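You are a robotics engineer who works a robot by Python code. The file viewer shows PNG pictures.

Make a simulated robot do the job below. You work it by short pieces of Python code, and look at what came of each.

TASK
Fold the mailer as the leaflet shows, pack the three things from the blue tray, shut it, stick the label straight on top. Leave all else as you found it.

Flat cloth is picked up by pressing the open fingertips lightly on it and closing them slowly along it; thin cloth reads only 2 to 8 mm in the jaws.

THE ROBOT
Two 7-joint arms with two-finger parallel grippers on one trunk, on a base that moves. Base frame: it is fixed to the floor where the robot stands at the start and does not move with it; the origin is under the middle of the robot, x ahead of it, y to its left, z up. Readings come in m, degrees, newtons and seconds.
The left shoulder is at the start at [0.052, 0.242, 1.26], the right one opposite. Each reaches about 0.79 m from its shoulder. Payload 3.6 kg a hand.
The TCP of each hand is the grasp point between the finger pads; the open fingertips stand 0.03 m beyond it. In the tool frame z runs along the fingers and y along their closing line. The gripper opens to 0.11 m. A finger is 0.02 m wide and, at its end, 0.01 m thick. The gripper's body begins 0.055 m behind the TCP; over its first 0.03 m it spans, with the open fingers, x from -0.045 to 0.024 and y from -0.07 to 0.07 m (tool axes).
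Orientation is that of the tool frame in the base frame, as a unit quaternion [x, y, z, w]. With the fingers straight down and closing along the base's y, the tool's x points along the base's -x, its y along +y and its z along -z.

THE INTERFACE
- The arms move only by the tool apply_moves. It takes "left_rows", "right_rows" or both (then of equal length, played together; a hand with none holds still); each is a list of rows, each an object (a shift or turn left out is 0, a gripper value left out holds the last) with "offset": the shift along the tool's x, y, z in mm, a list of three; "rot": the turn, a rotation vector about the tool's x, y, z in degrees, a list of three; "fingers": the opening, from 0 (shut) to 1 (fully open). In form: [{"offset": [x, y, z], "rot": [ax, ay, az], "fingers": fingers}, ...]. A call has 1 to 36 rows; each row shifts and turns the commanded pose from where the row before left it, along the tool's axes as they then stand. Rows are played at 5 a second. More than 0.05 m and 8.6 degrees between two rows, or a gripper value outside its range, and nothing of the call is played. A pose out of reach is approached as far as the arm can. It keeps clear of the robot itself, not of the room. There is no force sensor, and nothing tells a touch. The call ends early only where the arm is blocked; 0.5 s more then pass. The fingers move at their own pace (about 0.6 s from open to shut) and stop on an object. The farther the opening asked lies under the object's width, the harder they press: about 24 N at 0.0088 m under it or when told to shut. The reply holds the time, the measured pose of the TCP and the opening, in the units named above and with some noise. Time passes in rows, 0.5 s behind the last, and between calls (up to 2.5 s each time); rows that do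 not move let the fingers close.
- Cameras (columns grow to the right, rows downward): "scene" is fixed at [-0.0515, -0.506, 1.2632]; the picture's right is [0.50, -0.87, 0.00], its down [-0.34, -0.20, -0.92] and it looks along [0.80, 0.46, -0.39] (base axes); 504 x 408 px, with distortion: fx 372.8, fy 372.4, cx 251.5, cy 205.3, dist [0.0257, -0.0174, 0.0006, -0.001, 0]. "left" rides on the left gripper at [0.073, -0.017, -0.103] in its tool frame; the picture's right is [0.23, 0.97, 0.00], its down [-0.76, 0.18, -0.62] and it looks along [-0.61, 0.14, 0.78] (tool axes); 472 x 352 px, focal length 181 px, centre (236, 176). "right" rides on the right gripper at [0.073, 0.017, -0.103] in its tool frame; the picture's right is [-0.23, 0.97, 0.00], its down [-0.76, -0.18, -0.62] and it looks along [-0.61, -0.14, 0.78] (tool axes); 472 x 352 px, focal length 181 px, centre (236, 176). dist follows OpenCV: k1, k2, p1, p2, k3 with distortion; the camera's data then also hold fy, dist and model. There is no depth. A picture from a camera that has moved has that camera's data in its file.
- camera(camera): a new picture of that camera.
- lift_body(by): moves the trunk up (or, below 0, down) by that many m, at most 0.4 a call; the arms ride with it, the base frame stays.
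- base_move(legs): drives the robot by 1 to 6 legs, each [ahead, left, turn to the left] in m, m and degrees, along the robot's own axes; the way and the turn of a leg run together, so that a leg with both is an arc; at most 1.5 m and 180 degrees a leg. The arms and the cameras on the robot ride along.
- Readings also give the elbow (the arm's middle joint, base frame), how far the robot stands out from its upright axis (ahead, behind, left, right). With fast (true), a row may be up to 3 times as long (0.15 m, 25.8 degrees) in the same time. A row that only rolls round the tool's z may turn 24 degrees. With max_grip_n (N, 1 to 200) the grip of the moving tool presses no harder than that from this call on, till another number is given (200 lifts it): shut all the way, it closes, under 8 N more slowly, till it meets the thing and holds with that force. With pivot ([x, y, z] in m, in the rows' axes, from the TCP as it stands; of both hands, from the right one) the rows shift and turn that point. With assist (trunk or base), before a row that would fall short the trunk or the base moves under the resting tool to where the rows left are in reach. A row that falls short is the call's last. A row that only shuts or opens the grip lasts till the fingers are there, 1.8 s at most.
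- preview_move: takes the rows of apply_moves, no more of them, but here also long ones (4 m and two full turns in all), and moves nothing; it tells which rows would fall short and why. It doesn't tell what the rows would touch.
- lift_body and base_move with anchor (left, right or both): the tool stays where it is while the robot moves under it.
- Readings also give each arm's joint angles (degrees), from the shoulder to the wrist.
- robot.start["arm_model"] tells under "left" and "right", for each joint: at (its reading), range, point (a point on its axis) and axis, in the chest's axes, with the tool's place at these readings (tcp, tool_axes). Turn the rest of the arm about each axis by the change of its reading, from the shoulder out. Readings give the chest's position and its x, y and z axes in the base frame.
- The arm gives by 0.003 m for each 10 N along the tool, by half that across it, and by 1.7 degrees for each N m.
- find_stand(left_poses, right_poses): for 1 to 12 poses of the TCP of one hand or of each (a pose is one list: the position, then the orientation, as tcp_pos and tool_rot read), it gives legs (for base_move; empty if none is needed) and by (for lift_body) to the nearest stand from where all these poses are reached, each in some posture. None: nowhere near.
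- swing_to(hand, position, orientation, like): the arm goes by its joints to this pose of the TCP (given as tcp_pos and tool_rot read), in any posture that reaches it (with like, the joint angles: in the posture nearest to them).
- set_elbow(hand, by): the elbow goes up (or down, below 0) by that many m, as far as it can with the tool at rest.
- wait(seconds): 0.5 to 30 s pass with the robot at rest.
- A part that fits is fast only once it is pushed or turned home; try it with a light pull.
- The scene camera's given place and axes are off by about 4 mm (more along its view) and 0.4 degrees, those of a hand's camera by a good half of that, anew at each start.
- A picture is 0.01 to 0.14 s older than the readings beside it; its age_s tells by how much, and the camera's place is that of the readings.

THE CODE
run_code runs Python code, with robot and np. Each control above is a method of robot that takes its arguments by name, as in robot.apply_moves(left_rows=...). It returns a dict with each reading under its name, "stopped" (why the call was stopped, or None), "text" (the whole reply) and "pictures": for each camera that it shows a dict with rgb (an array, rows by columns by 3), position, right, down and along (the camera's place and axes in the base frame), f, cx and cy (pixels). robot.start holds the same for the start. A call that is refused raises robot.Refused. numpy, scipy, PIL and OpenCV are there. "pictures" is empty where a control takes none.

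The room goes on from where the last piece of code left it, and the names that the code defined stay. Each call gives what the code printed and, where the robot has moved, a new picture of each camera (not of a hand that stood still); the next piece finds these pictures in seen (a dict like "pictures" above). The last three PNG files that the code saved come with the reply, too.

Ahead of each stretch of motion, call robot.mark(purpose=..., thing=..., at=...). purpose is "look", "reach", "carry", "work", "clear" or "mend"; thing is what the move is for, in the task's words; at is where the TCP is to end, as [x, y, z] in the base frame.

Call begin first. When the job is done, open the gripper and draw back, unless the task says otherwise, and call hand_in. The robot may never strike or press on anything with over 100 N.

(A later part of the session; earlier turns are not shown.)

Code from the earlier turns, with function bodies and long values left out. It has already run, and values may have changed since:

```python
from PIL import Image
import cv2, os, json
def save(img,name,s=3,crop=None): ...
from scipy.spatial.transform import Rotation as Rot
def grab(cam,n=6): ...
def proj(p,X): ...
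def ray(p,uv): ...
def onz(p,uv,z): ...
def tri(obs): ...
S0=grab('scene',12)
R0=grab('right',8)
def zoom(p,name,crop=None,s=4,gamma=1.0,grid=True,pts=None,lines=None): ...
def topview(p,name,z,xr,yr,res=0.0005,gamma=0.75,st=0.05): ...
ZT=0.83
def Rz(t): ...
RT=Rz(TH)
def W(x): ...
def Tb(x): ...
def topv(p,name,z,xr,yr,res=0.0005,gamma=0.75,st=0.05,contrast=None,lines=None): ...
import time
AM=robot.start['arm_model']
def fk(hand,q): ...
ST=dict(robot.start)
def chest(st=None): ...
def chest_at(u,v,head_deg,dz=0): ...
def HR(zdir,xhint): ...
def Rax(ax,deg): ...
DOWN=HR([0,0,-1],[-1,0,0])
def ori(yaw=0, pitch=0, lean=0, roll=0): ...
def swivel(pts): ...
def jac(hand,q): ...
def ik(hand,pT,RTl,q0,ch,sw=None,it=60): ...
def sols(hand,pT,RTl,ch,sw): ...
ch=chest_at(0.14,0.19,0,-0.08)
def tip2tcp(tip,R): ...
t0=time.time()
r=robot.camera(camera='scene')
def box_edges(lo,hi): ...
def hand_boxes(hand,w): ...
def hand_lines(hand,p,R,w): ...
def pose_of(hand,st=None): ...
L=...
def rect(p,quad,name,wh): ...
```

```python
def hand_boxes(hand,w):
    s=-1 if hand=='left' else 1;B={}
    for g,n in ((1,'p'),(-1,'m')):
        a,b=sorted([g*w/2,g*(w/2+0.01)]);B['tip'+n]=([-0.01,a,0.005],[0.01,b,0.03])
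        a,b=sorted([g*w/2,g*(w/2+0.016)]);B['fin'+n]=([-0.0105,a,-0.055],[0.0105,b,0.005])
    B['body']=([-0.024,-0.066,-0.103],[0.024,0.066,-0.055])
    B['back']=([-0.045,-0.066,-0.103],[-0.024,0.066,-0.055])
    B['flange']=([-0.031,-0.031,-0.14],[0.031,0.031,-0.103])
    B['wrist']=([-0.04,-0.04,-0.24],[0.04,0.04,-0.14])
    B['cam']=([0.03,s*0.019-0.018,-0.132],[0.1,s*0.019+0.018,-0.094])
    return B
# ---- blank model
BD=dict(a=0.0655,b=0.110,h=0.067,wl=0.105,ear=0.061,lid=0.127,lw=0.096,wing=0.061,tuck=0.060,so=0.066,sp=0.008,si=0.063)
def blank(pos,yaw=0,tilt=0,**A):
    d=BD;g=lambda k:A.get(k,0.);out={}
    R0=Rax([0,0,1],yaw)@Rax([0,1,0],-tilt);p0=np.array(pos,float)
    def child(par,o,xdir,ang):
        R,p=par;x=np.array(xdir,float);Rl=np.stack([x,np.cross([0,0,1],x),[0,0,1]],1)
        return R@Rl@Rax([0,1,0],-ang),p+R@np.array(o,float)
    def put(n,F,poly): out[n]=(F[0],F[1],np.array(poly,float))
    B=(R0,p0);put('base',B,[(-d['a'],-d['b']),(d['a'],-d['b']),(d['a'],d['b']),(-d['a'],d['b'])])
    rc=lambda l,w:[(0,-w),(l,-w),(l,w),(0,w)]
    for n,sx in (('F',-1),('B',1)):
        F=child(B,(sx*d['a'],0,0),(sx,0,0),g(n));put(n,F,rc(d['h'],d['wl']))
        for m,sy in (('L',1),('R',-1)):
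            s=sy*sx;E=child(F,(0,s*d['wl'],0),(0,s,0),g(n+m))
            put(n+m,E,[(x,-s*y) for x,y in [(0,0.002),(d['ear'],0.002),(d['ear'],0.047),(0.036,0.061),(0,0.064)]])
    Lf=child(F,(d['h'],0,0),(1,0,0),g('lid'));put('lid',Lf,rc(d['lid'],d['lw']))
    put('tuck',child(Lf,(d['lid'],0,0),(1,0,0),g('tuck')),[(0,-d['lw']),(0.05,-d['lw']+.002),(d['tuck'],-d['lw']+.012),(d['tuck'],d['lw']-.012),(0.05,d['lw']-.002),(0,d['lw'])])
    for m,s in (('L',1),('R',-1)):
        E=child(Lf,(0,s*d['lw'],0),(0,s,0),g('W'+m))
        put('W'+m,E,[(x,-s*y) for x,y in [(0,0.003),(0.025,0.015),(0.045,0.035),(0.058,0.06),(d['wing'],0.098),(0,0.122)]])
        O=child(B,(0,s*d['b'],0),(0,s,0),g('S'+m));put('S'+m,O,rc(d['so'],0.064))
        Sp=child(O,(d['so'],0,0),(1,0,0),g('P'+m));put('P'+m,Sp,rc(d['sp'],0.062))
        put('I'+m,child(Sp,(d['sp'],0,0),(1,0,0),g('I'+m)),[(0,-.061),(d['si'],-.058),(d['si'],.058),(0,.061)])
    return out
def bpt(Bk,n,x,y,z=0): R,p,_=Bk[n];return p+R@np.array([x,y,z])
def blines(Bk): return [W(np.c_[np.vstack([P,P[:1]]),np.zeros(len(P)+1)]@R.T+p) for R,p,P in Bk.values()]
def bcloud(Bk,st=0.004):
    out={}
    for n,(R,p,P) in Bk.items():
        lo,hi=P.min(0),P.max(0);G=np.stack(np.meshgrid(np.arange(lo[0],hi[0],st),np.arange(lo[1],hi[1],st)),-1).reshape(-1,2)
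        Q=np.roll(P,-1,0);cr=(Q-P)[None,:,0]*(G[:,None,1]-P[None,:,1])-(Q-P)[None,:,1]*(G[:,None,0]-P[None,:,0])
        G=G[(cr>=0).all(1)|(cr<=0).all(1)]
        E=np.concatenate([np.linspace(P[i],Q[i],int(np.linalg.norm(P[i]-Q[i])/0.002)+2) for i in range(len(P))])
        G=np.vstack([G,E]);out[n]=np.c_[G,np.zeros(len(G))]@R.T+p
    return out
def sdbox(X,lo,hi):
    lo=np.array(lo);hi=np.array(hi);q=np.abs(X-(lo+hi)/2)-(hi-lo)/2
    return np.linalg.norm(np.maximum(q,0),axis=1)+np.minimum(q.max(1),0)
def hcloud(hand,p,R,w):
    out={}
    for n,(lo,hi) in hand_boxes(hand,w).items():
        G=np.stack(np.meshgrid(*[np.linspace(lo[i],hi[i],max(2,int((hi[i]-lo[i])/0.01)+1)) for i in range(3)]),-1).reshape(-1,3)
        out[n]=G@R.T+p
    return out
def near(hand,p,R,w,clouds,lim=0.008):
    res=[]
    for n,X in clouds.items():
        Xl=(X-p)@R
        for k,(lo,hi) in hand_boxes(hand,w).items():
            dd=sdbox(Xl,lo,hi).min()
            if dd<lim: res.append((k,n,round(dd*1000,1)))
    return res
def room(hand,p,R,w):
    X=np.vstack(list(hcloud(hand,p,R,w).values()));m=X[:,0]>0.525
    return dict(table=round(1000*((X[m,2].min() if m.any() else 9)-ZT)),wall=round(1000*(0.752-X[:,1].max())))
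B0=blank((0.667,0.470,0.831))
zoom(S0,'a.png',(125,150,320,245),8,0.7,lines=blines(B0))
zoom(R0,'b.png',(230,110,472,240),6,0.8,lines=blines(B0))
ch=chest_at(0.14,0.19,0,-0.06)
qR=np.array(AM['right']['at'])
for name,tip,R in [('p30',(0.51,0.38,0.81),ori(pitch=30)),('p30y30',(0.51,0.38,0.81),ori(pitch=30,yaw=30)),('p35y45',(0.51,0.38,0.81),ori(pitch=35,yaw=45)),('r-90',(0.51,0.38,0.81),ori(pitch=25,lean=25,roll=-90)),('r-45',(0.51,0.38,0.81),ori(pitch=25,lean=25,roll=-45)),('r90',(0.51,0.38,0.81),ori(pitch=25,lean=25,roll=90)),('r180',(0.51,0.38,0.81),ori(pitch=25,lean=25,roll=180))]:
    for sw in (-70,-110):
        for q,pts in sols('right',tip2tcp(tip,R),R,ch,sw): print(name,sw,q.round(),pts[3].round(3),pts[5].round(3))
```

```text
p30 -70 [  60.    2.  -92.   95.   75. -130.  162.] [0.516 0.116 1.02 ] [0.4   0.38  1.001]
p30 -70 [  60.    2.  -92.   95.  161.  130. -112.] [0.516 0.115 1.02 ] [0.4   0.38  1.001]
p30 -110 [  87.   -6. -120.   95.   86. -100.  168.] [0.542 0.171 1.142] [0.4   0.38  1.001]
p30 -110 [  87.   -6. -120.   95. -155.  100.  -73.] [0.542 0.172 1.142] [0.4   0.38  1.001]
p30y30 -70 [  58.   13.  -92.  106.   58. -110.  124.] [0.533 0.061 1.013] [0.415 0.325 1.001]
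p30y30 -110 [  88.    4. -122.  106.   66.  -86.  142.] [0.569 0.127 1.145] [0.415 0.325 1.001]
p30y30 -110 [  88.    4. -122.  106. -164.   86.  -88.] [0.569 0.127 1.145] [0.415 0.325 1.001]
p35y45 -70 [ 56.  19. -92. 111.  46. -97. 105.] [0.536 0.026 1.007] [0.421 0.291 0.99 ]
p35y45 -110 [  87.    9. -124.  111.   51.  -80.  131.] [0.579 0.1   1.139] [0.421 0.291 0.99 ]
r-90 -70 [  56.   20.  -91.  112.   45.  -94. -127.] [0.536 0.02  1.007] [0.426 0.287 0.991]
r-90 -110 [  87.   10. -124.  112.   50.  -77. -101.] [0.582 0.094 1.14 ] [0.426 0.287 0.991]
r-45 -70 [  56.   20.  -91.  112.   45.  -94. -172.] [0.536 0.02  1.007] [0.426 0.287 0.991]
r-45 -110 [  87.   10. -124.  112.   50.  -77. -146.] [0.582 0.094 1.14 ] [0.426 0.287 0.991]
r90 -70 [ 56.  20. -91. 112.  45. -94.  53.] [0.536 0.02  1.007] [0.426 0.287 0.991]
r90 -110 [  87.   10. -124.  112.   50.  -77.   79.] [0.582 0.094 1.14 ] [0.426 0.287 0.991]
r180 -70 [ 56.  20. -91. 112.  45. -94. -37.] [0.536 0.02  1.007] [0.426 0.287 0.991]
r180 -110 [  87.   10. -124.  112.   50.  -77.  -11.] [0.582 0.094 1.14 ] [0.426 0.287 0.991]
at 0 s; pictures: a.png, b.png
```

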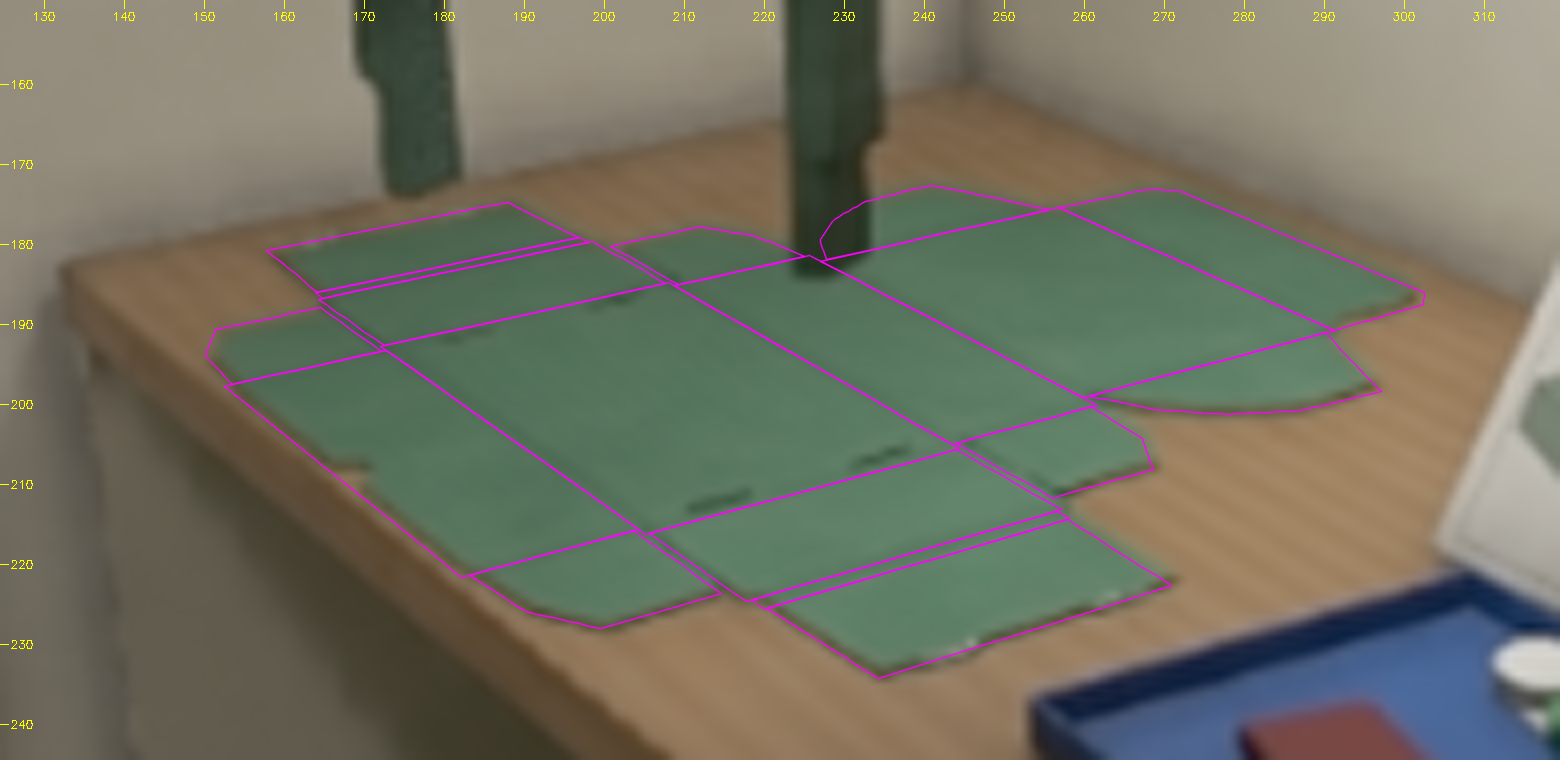

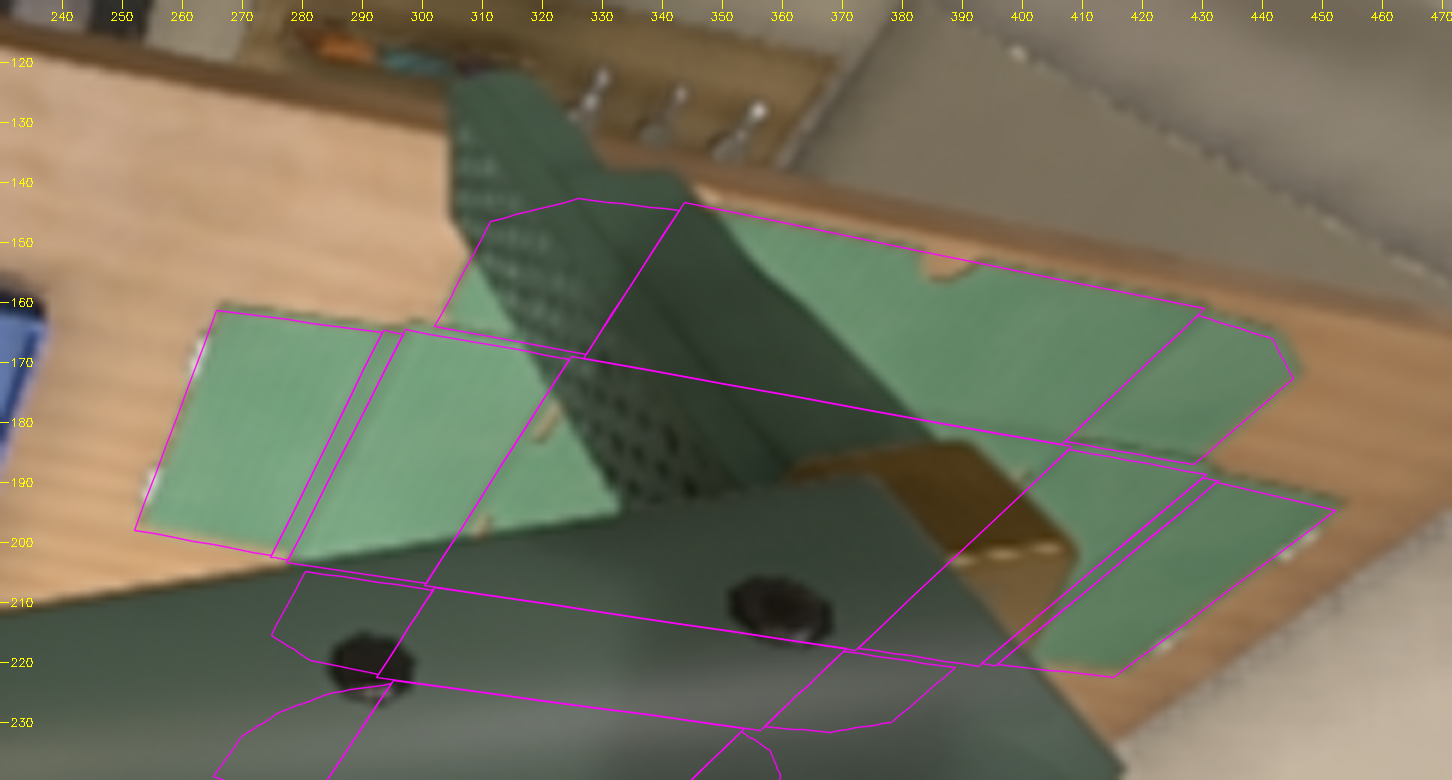

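```python
CMD={};
def upd(r):
    global ST
    for k,v in r.items():
        if k not in ('pictures','text'): ST[k]=v
def sync(hands=('left','right')):
    for h in hands:
        p,R=pose_of(h);CMD[h]=[p,R,CMD[h][2] if h in CMD else 0.11]
sync()
def ang(R): return np.degrees(np.linalg.norm(Rot.from_matrix(R).as_rotvec()))
def seg(a,b,step=0.03,dang=7.5,n=None,pv=0.03):
    # a,b=(tcp,R,w); the fingertip point moves on a straight line
    ta=a[0]+pv*a[1][:,2];tb=b[0]+pv*b[1][:,2];rv=Rot.from_matrix(a[1].T@b[1]).as_rotvec()
    if n is None: n=int(max(1,np.ceil(np.linalg.norm(tb-ta)/step),np.ceil(np.degrees(np.linalg.norm(rv))/dang)))
    out=[]
    for i in range(1,n+1):
        s=i/n;R=a[1]@Rot.from_rotvec(rv*s).as_matrix();out.append((ta+(tb-ta)*s-pv*R[:,2],R,a[2]+(b[2]-a[2])*s))
    return out
class Path:
    def __init__(s,hand,start=None): s.h=hand;s.P=[];s.cur=tuple(start or CMD[hand])
    @property
    def tip(s): return s.cur[0]+0.03*s.cur[1][:,2]
    def to(s,tip=None,R=None,w=None,d=None,**k):
        R=s.cur[1] if R is None else R;w=s.cur[2] if w is None else w
        tip=s.tip if tip is None else np.array(tip,float)
        if d is not None: tip=tip+np.array(d,float)
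        b=(tip-0.03*R[:,2],R,w);s.P+=seg(s.cur,b,**k);s.cur=b;return s
    def via(s,tips,R=None,w=None,step=0.03,dang=7.0,n=None,rs=(0,1)):
        # smooth curve through corner points, turning and opening on the way
        from scipy.interpolate import BSpline
        C=np.vstack([s.tip,np.array(tips,float)]);k=min(2,len(C)-1)
        t=np.r_[[0]*k,np.linspace(0,1,len(C)-k+1),[1]*k];X=BSpline(t,C,k)(np.linspace(0,1,200))
        Ls=np.r_[0,np.cumsum(np.linalg.norm(np.diff(X,axis=0),axis=1))]
        R0=s.cur[1];R=R0 if R is None else R;w0=s.cur[2];w=w0 if w is None else w
        rv=Rot.from_matrix(R0.T@R).as_rotvec()
        if n is None: n=int(max(1,np.ceil(Ls[-1]/step),np.ceil(np.degrees(np.linalg.norm(rv))/dang/(rs[1]-rs[0]))))
        for i in range(1,n+1):
            f=i/n;g=np.clip((f-rs[0])/(rs[1]-rs[0]),0,1);Ri=R0@Rot.from_rotvec(rv*g).as_matrix()
            tp=np.array([np.interp(f*Ls[-1],Ls,X[:,j]) for j in range(3)])
            s.P.append((tp-0.03*Ri[:,2],Ri,w0+(w-w0)*g))
        s.cur=s.P[-1];return s
    def hold(s,n=1): s.P+=[s.cur]*n;return s
    def grip(s,w): s.cur=(s.cur[0],s.cur[1],w);s.P.append(s.cur);return s
def mkrows(start,P):
    rows=[];p,R=start[0],start[1]
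    for q,Q,w in P:
        rows.append({'offset':[float(x) for x in (R.T@(q-p)*1000).round(3)],'rot':[float(x) for x in np.degrees(Rot.from_matrix(R.T@Q).as_rotvec()).round(4)],'fingers':float(np.clip(w/0.11,0,1))});p,R=q,Q
    return rows
def status(hands=('left','right')):
    for h in hands:
        p,R=pose_of(h);c=CMD[h];q=ST[h+'_joint angles']
        print(h,'tip',(p+0.03*R[:,2]).round(4),'err mm',((p+0.03*R[:,2]-c[0]-0.03*c[1][:,2])*1000).round(1),'rot',np.degrees(Rot.from_matrix(R@c[1].T).as_rotvec()).round(1),'w',ST[h+'_width'],'q',np.round(q).astype(int),'elb',Tb(ST[h+'_elbow']).round(3),'sw',round(swivel(fk(h,q)[2])))
def prev(*paths):
    n=max(len(p.P) for p in paths);kw={}
    for p in paths:
        rows=mkrows(CMD[p.h],p.P);k=int(np.ceil(len(rows)/36))
        if k>1: rows=mkrows(CMD[p.h],p.P[::-1][::k][::-1])
        print(p.h,len(p.P),robot.preview_move(**{p.h+'_rows':rows})['text'][:600])
def run(*paths,**kw0):
    n=max(len(p.P) for p in paths)
    for p in paths:
        if len(p.P)<n: p.hold(n-len(p.P))
    nch=int(np.ceil(n/36));sz=int(np.ceil(n/nch))
    for i in range(0,n,sz):
        kw={p.h+'_rows':mkrows(CMD[p.h],p.P[i:i+sz]) for p in paths}
        r=robot.apply_moves(**kw,**kw0);upd(r)
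        for p in paths: CMD[p.h]=list(p.P[min(n,i+sz)-1])
        if r['stopped'] or 'short' in r['text']:
            print('!!',r['stopped'],r['text']);status([p.h for p in paths]);return False
    status([p.h for p in paths]);return True
def mark(purpose,thing,path): robot.mark(purpose=purpose,thing=thing,at=[float(x) for x in W(path.cur[0]).round(4)])
OFF=np.array([-0.14,-0.19,0.06])
pl=Path('left').to(np.array([0.50,0.53,0.92])+OFF,ori(pitch=35),w=0.0)
pr=Path('right').to(np.array([0.66,0.365,0.93])+OFF,ori(pitch=10))
prev(pl,pr)
mark('reach','mailer',pr)
run(pl,pr)
print(ST['stands out'],ST['chest position'])
```

```text
left 6 every row is in reach
right 4 every row is in reach
left tip [0.3605 0.3392 0.981 ] err mm [ 0.5 -0.8  1. ] rot [-0.1 -0.1  0.1] w 0.0 q [ 48  48 -56 127  68 -92  69] elb [0.005 0.506 1.105] sw 66
right tip [0.5192 0.1758 0.9886] err mm [-0.8  0.8 -1.4] rot [-0.1  0.2 -0. ] w 0.1101 q [ 102   12 -112   78 -113   85 -113] elb [ 0.446 -0.101  1.287] sw -112
[0.581, 0.27, 0.531, 0.352] [0.0331, -0.0003, 1.2622]
at 2 s; pictures: scene, right, left
```

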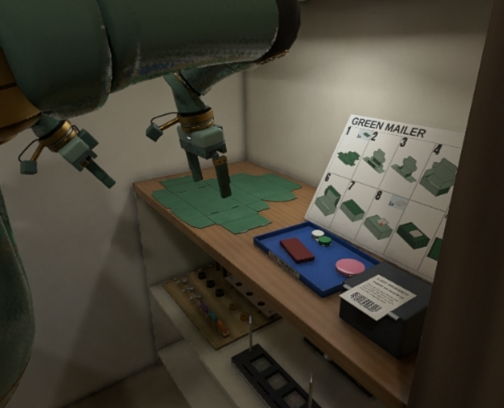

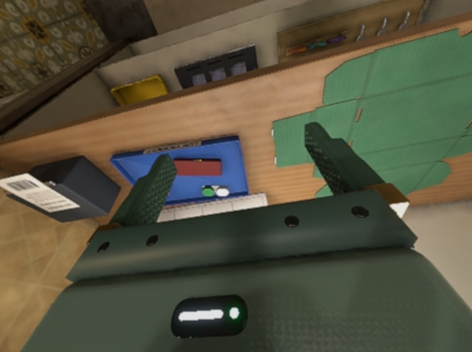

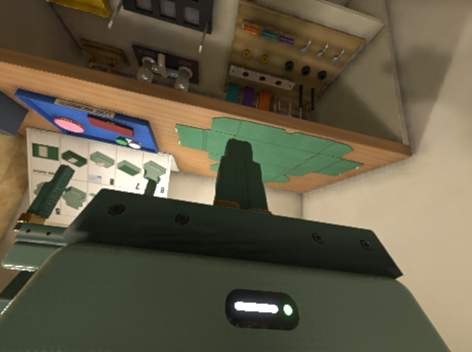

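```python
S1=grab('scene',8);R1=grab('right',8);L1=grab('left',8)
zoom(L1,'a.png',(0,80,200,250),7,0.8)
zoom(R1,'b.png',(0,120,290,240),5,0.8)
zoom(R1,'c.png',(260,20,472,220),6,0.8,lines=blines(B0))
robot.mark(purpose='reach',thing='mailer',at=[float(x) for x in W(CMD['left'][0])])
r=robot.set_elbow(hand='left',by=-0.115);upd(r);print(r['text']);status()
```

```text
clock: 3.1
left_tcp_pos: [0.4545, 0.1625, 1.0057]
left_tool_rot: [0.204, 0.932, -0.066, 0.293]
left_width: 0.0
left_joint angles: [22.4, 20.1, -19.7, 127.0, 67.6, -121.4, 51.9]
left_elbow: [0.1637, 0.3382, 0.9865]
right_tcp_pos: [0.5401, -0.0577, 1.0183]
right_tool_rot: [0.216, 0.973, -0.019, 0.083]
right_width: 0.1101
right_joint angles: [102.5, 11.8, -111.7, 78.4, -113.4, 85.4, -113.2]
right_elbow: [0.3615, -0.28, 1.2872]
trunk travel left (down, up): [-0.375, 0.388]
robot x, y, heading: [-0.0013, 0.0002, -0.1]
stands out: [0.581, 0.27, 0.407, 0.352]
chest position: [0.0332, -0.0001, 1.2617]
chest axes: [[0.996, 0.0001, -0.0892], [-0.0001, 1.0, -0.0003], [0.0892, 0.0003, 0.996]]
left tip [0.3604 0.3393 0.9811] err mm [ 0.4 -0.7  1.1] rot [-0.2  0.1  0.2] w 0.0 q [  22   20  -20  127   68 -121   52] elb [0.005 0.376 0.986] sw 26
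right tip [0.519  0.1759 0.9887] err mm [-1.   0.9 -1.3] rot [-0.1  0.2 -0. ] w 0.1101 q [ 102   12 -112   78 -113   85 -113] elb [ 0.446 -0.101  1.287] sw -113
at 3 s; pictures: scene, a.png, b.png, c.png
```

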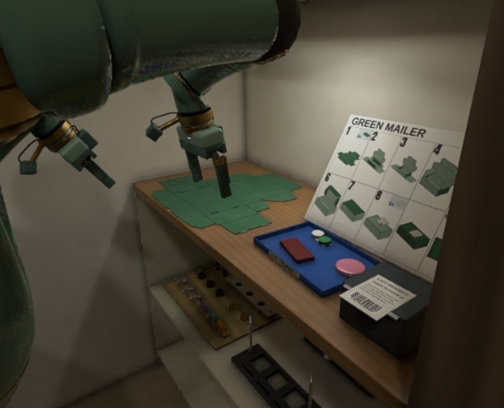

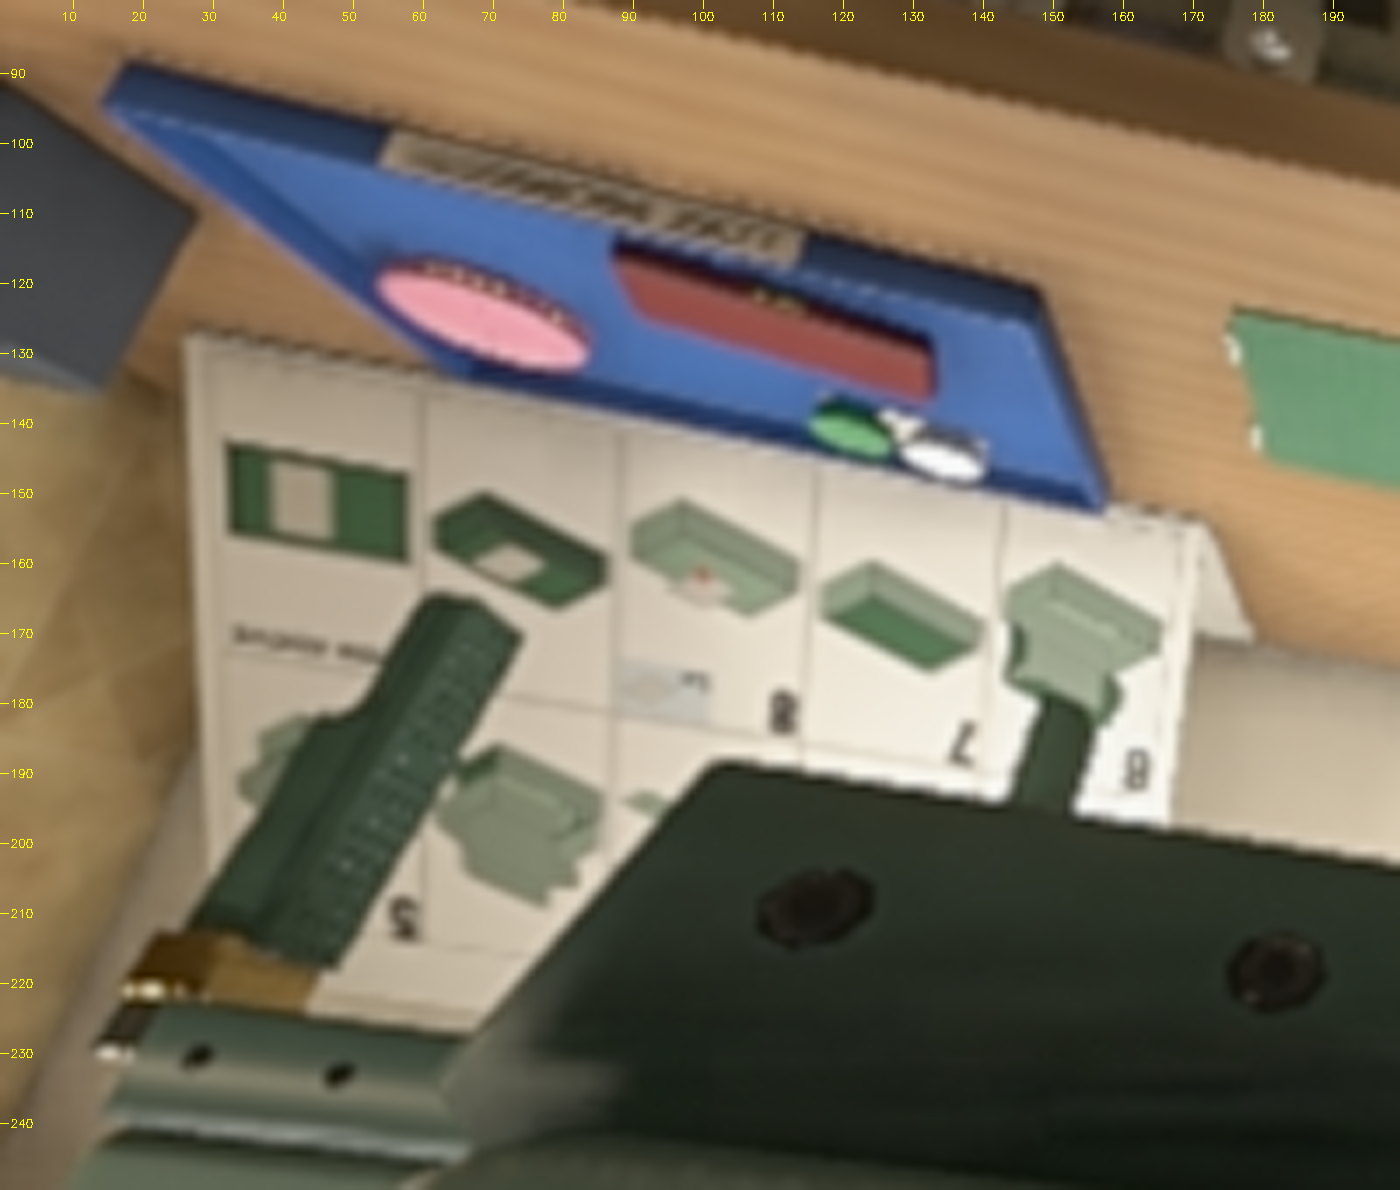

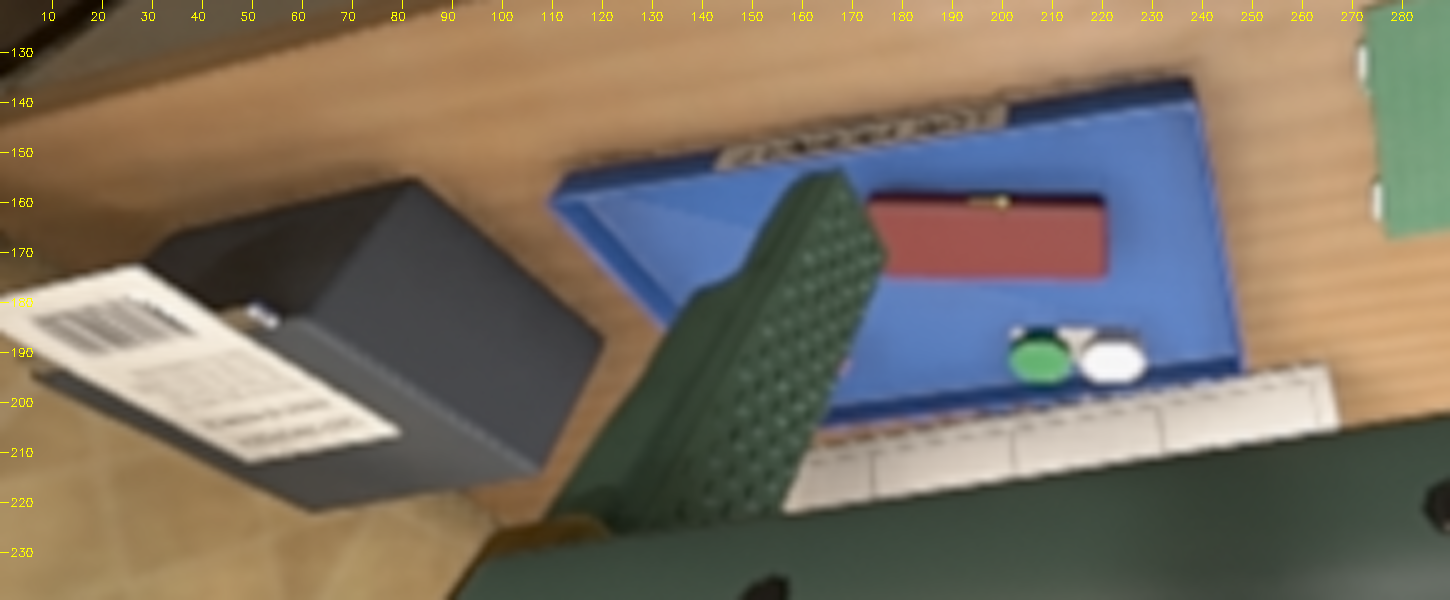

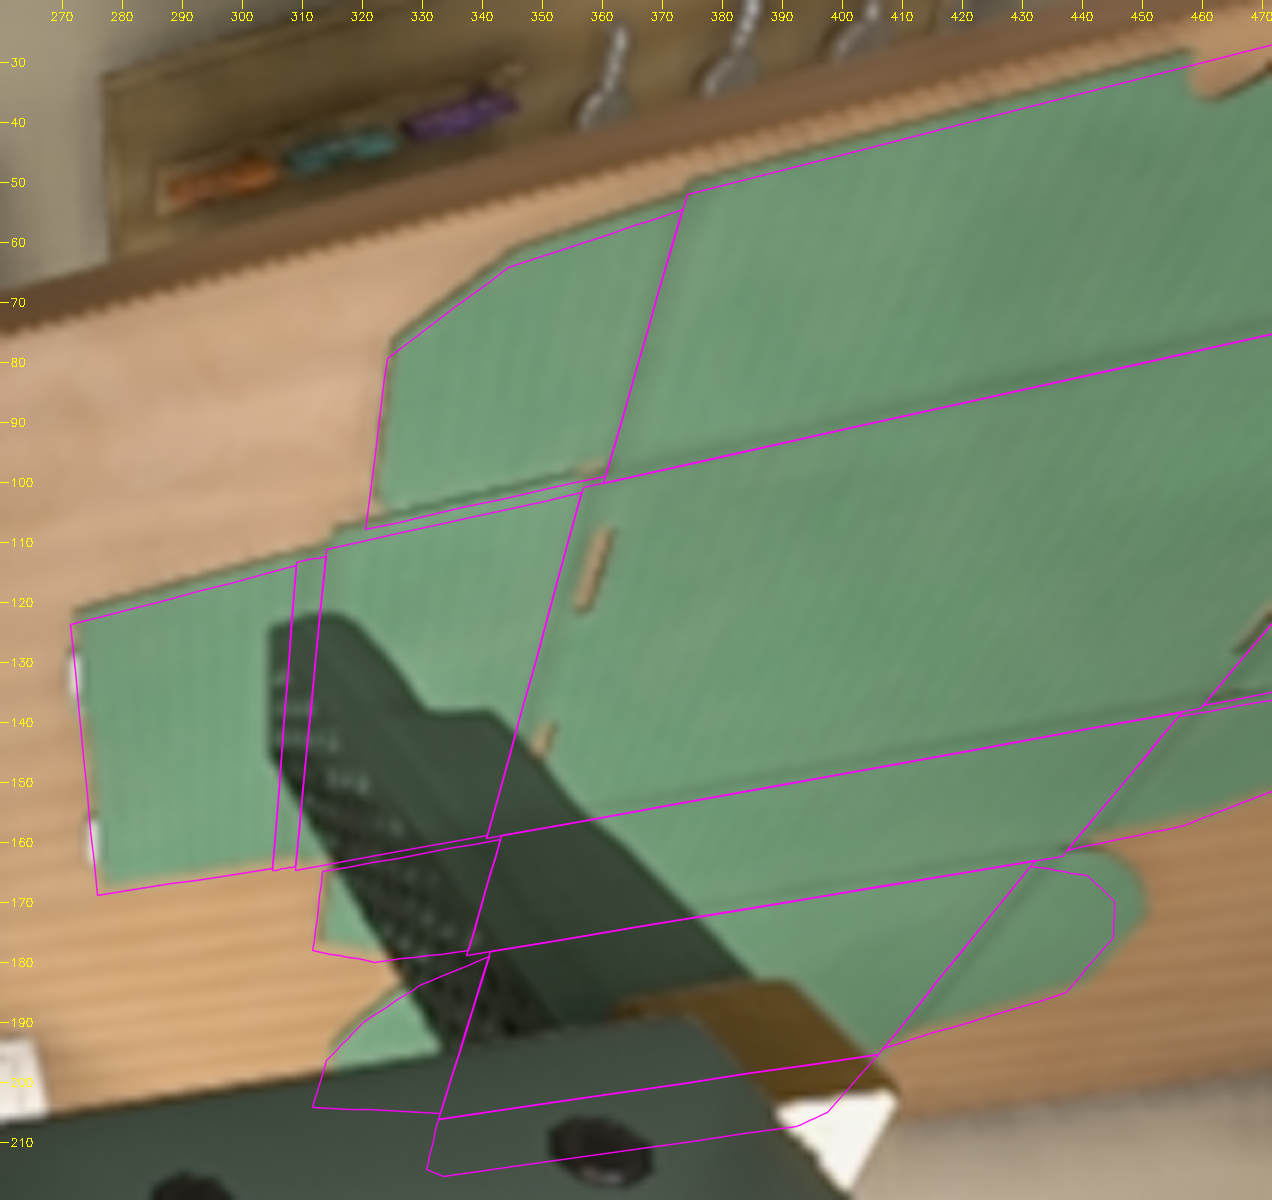

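```python
robot.mark(purpose='reach',thing='mailer',at=[float(x) for x in W(CMD['right'][0]-OFF)])
r=robot.base_move(legs=[[0.208,0.113,0]]);upd(r);print(r['stopped'],r['robot x, y, heading'])
if not r['stopped']:
    r=robot.lift_body(by=-0.06);upd(r);print(r['text'])
sync();status()
S2=grab('scene',8);R2=grab('right',8);L2=grab('left',8)
zoom(R2,'a.png',(0,0,472,260),3,0.8,lines=blines(B0))
zoom(L2,'b.png',(0,0,472,260),3,0.8,lines=blines(B0))
zoom(S2,'c.png',None,3,0.6)
```

```text
None [0.211, 0.1104, 0.0]
clock: 7.8
left_tcp_pos: [0.6638, 0.2781, 0.9454]
left_tool_rot: [0.204, 0.931, -0.065, 0.295]
left_width: 0.0
left_joint angles: [35.2, 39.9, -38.2, 130.6, 68.8, -105.6, 64.9]
left_elbow: [0.4127, 0.543, 0.9888]
right_tcp_pos: [0.7495, 0.054, 0.9596]
right_tool_rot: [0.216, 0.973, -0.018, 0.084]
right_width: 0.1101
right_joint angles: [109.4, 11.8, -116.8, 83.5, -108.4, 80.6, -108.0]
right_elbow: [0.5829, -0.165, 1.254]
trunk travel left (down, up): [-0.315, 0.449]
robot x, y, heading: [0.2108, 0.1103, 0.0]
stands out: [0.58, 0.311, 0.504, 0.353]
chest position: [0.2581, 0.1128, 1.2017]
chest axes: [[0.991, 0.0001, -0.1342], [-0.0001, 1.0, 0.0], [0.1342, 0.0, 0.991]]
left tip [0.5014 0.5326 0.9209] err mm [ 0. -0.  0.] rot [0. 0. 0.] w 0.0 q [  35   40  -38  131   69 -106   65] elb [0.145 0.667 0.989] sw 52
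right tip [0.6616 0.3657 0.93  ] err mm [0. 0. 0.] rot [0. 0. 0.] w 0.1101 q [ 109   12 -117   84 -108   81 -108] elb [0.598 0.097 1.254] sw -119
at 8 s; pictures: scene, right, left, a.png, b.png, c.png
```

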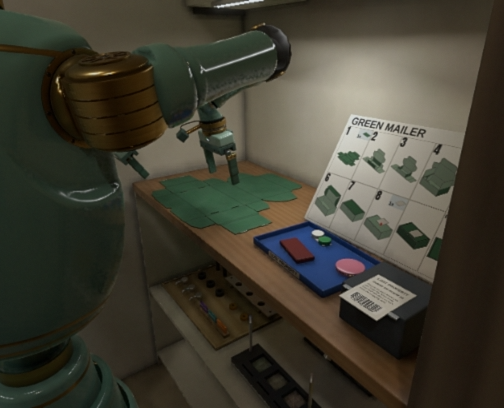

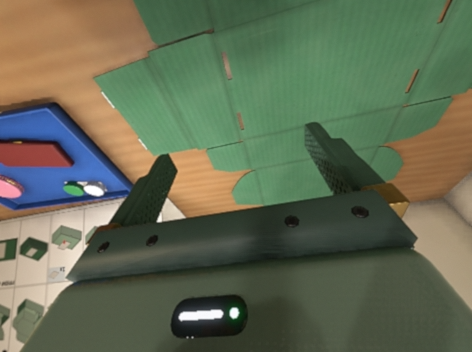

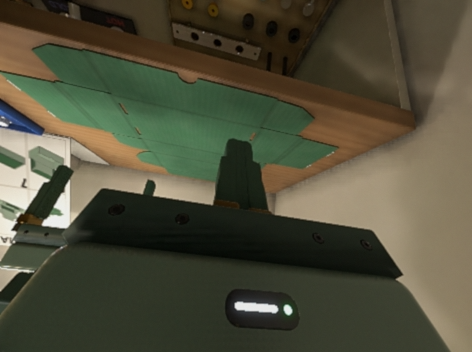

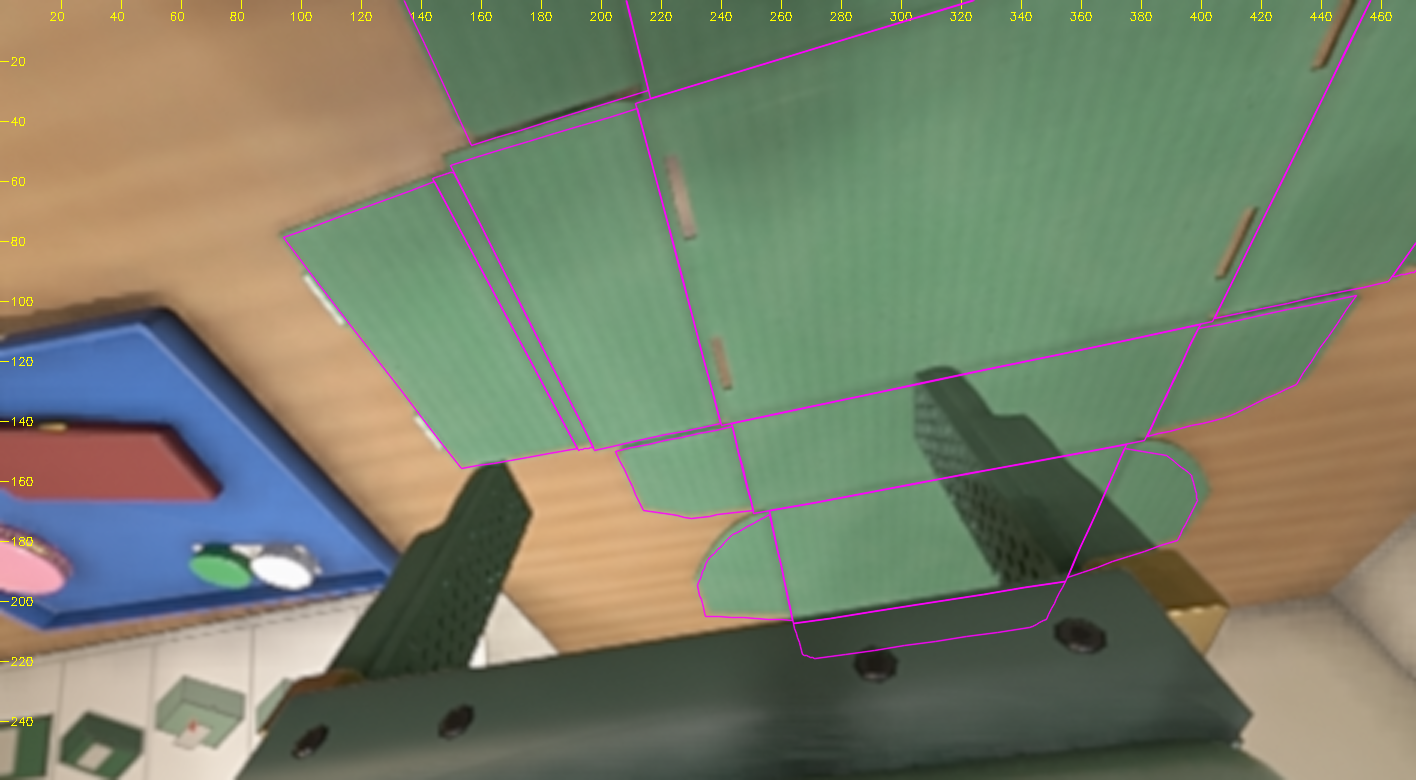

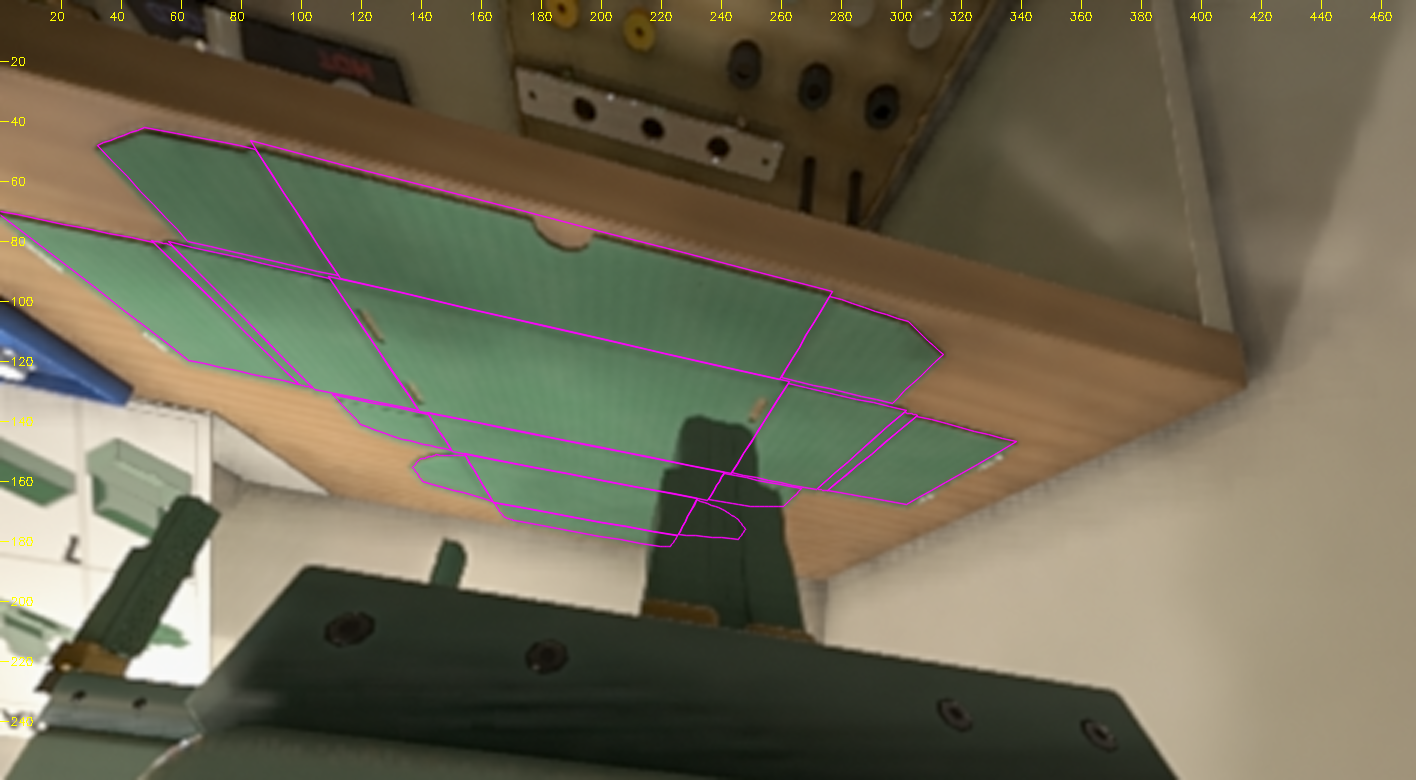

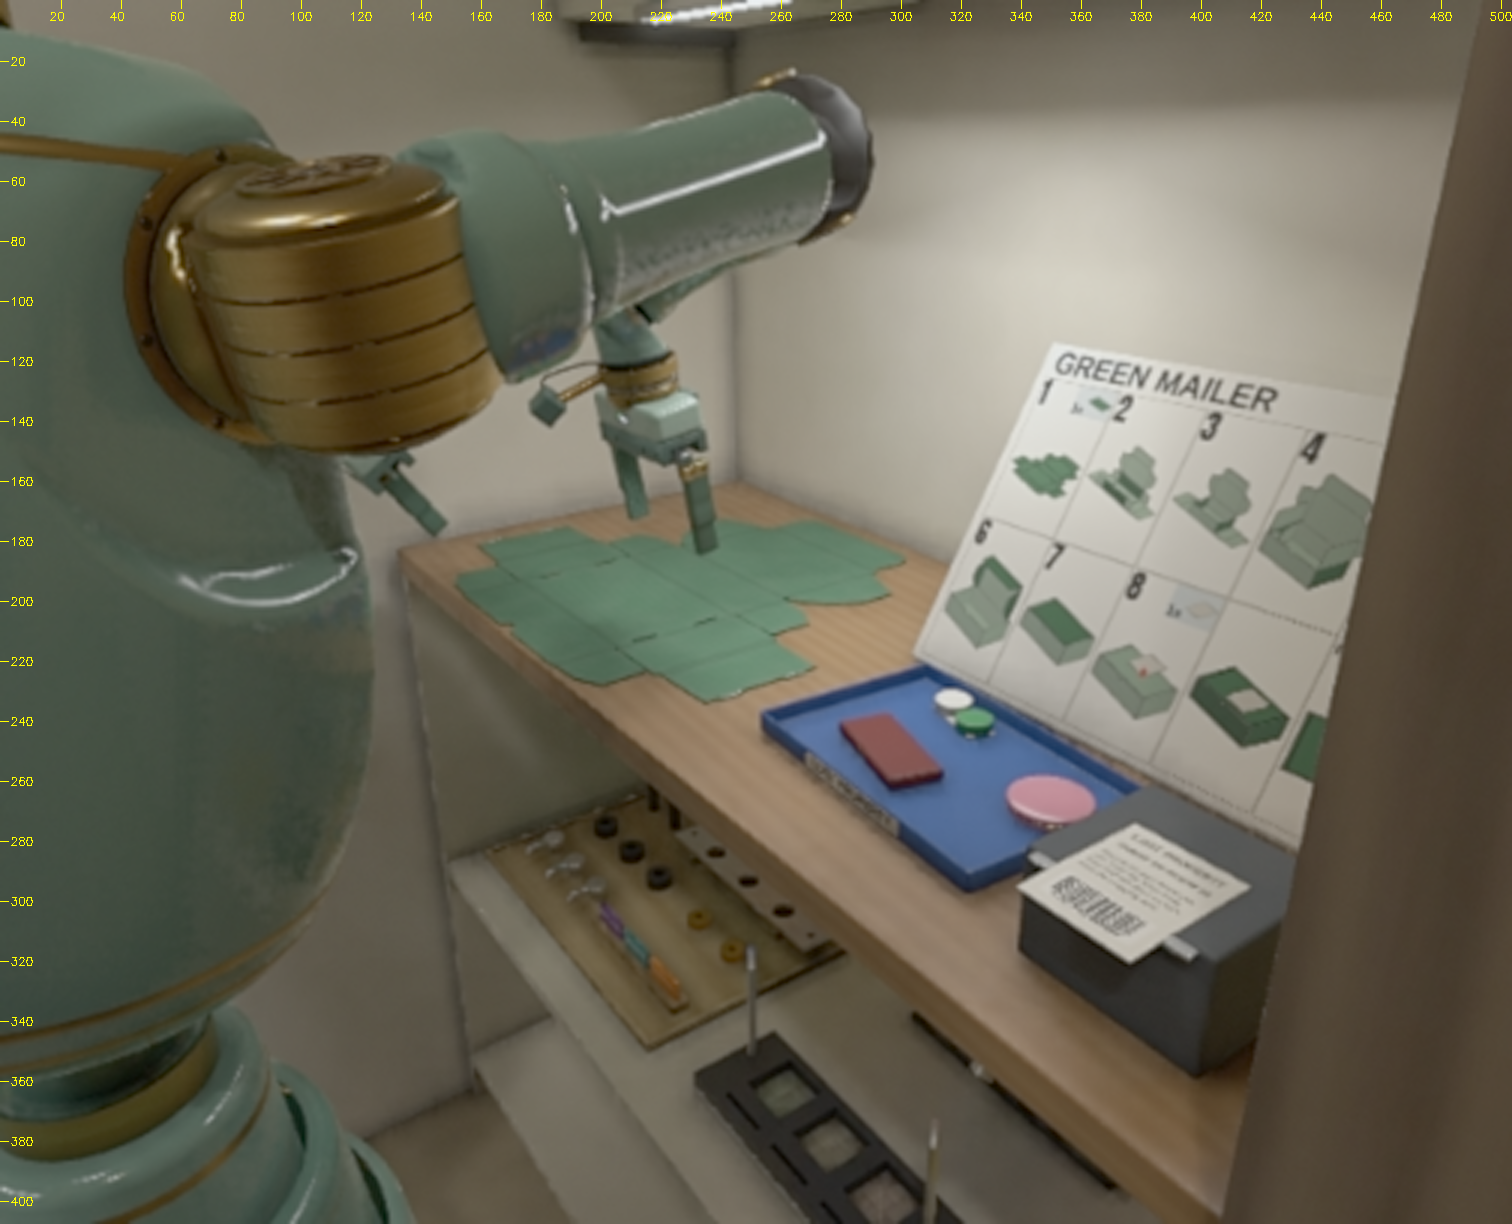

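```python
d=W([-0.02,-0.052,0])
robot.mark(purpose='reach',thing='mailer',at=[float(x) for x in W(CMD['right'][0])+d])
r=robot.base_move(legs=[[float(d[0]),float(d[1]),0]]);upd(r);print(r['stopped'],r['robot x, y, heading']);sync();status()
pr=Path('right').via([(0.668,0.365,0.88),(0.668,0.365,0.842)],ori(pitch=10)).to((0.668,0.365,0.831),step=0.004).hold(1)
prev(pr);mark('reach','mailer',pr)
run(pr)
```

```text
None [0.1691, 0.0717, 0.2]
left tip [0.4835 0.4796 0.9203] err mm [-0. -0.  0.] rot [0. 0. 0.] w 0.0 q [  35   40  -38  130   69 -106   65] elb [0.127 0.613 0.987] sw 51
right tip [0.6429 0.3148 0.928 ] err mm [ 0.  0. -0.] rot [0. 0. 0.] w 0.1101 q [ 109   12 -117   84 -108   81 -108] elb [0.581 0.045 1.247] sw -119
right 8 every row is in reach
right tip [0.6667 0.3666 0.8345] err mm [-1.3  1.6  3.5] rot [-0.1  0.2 -0. ] w 0.11 q [  94   -2 -118   55 -108   75 -117] elb [0.555 0.112 1.166] sw -118
at 11 s; pictures: scene, right, left
```

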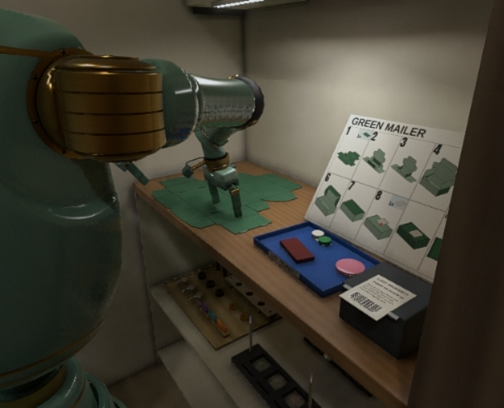

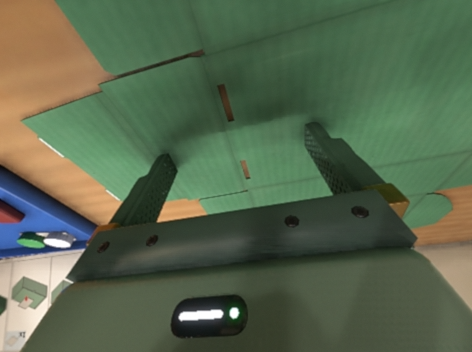

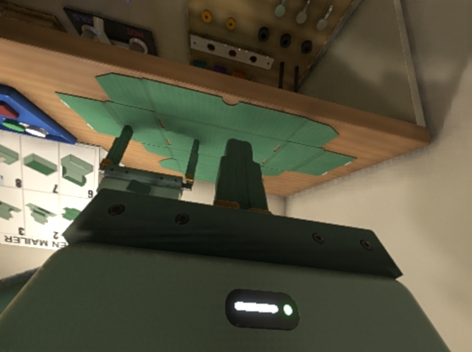

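```python
pr=Path('right').to(d=(-0.036,-0.03,0),n=6).hold(1)
pl=Path('left').via([(0.46,0.48,0.86),(0.478,0.48,0.812)],n=7)
mark('work','mailer',pr)
run(pr,pl)
S3=grab('scene',4);R3=grab('right',4);L3=grab('left',4)
B1=blank((0.631,0.440,0.8325))
zoom(R3,'a.png',(0,0,472,260),3,0.8,lines=blines(B1))
zoom(L3,'b.png',(0,0,472,260),3,0.8,lines=blines(B1))
zoom(S3,'c.png',(100,120,320,260),6,0.6,lines=blines(B1))
```

```text
right tip [0.6332 0.3361 0.8351] err mm [1.2 1.1 4.1] rot [ 0.1 -0.2  0.1] w 0.11 q [  98    5 -120   74 -113   73 -104] elb [0.571 0.08  1.185] sw -119
left tip [0.4772 0.4809 0.8127] err mm [-0.8  0.9  0.7] rot [0.1 0.  0.1] w 0.0 q [ 23  39 -41 120  48 -83  51] elb [0.083 0.589 0.96 ] sw 52
at 13 s; pictures: scene, right, left, a.png, b.png, c.png
```

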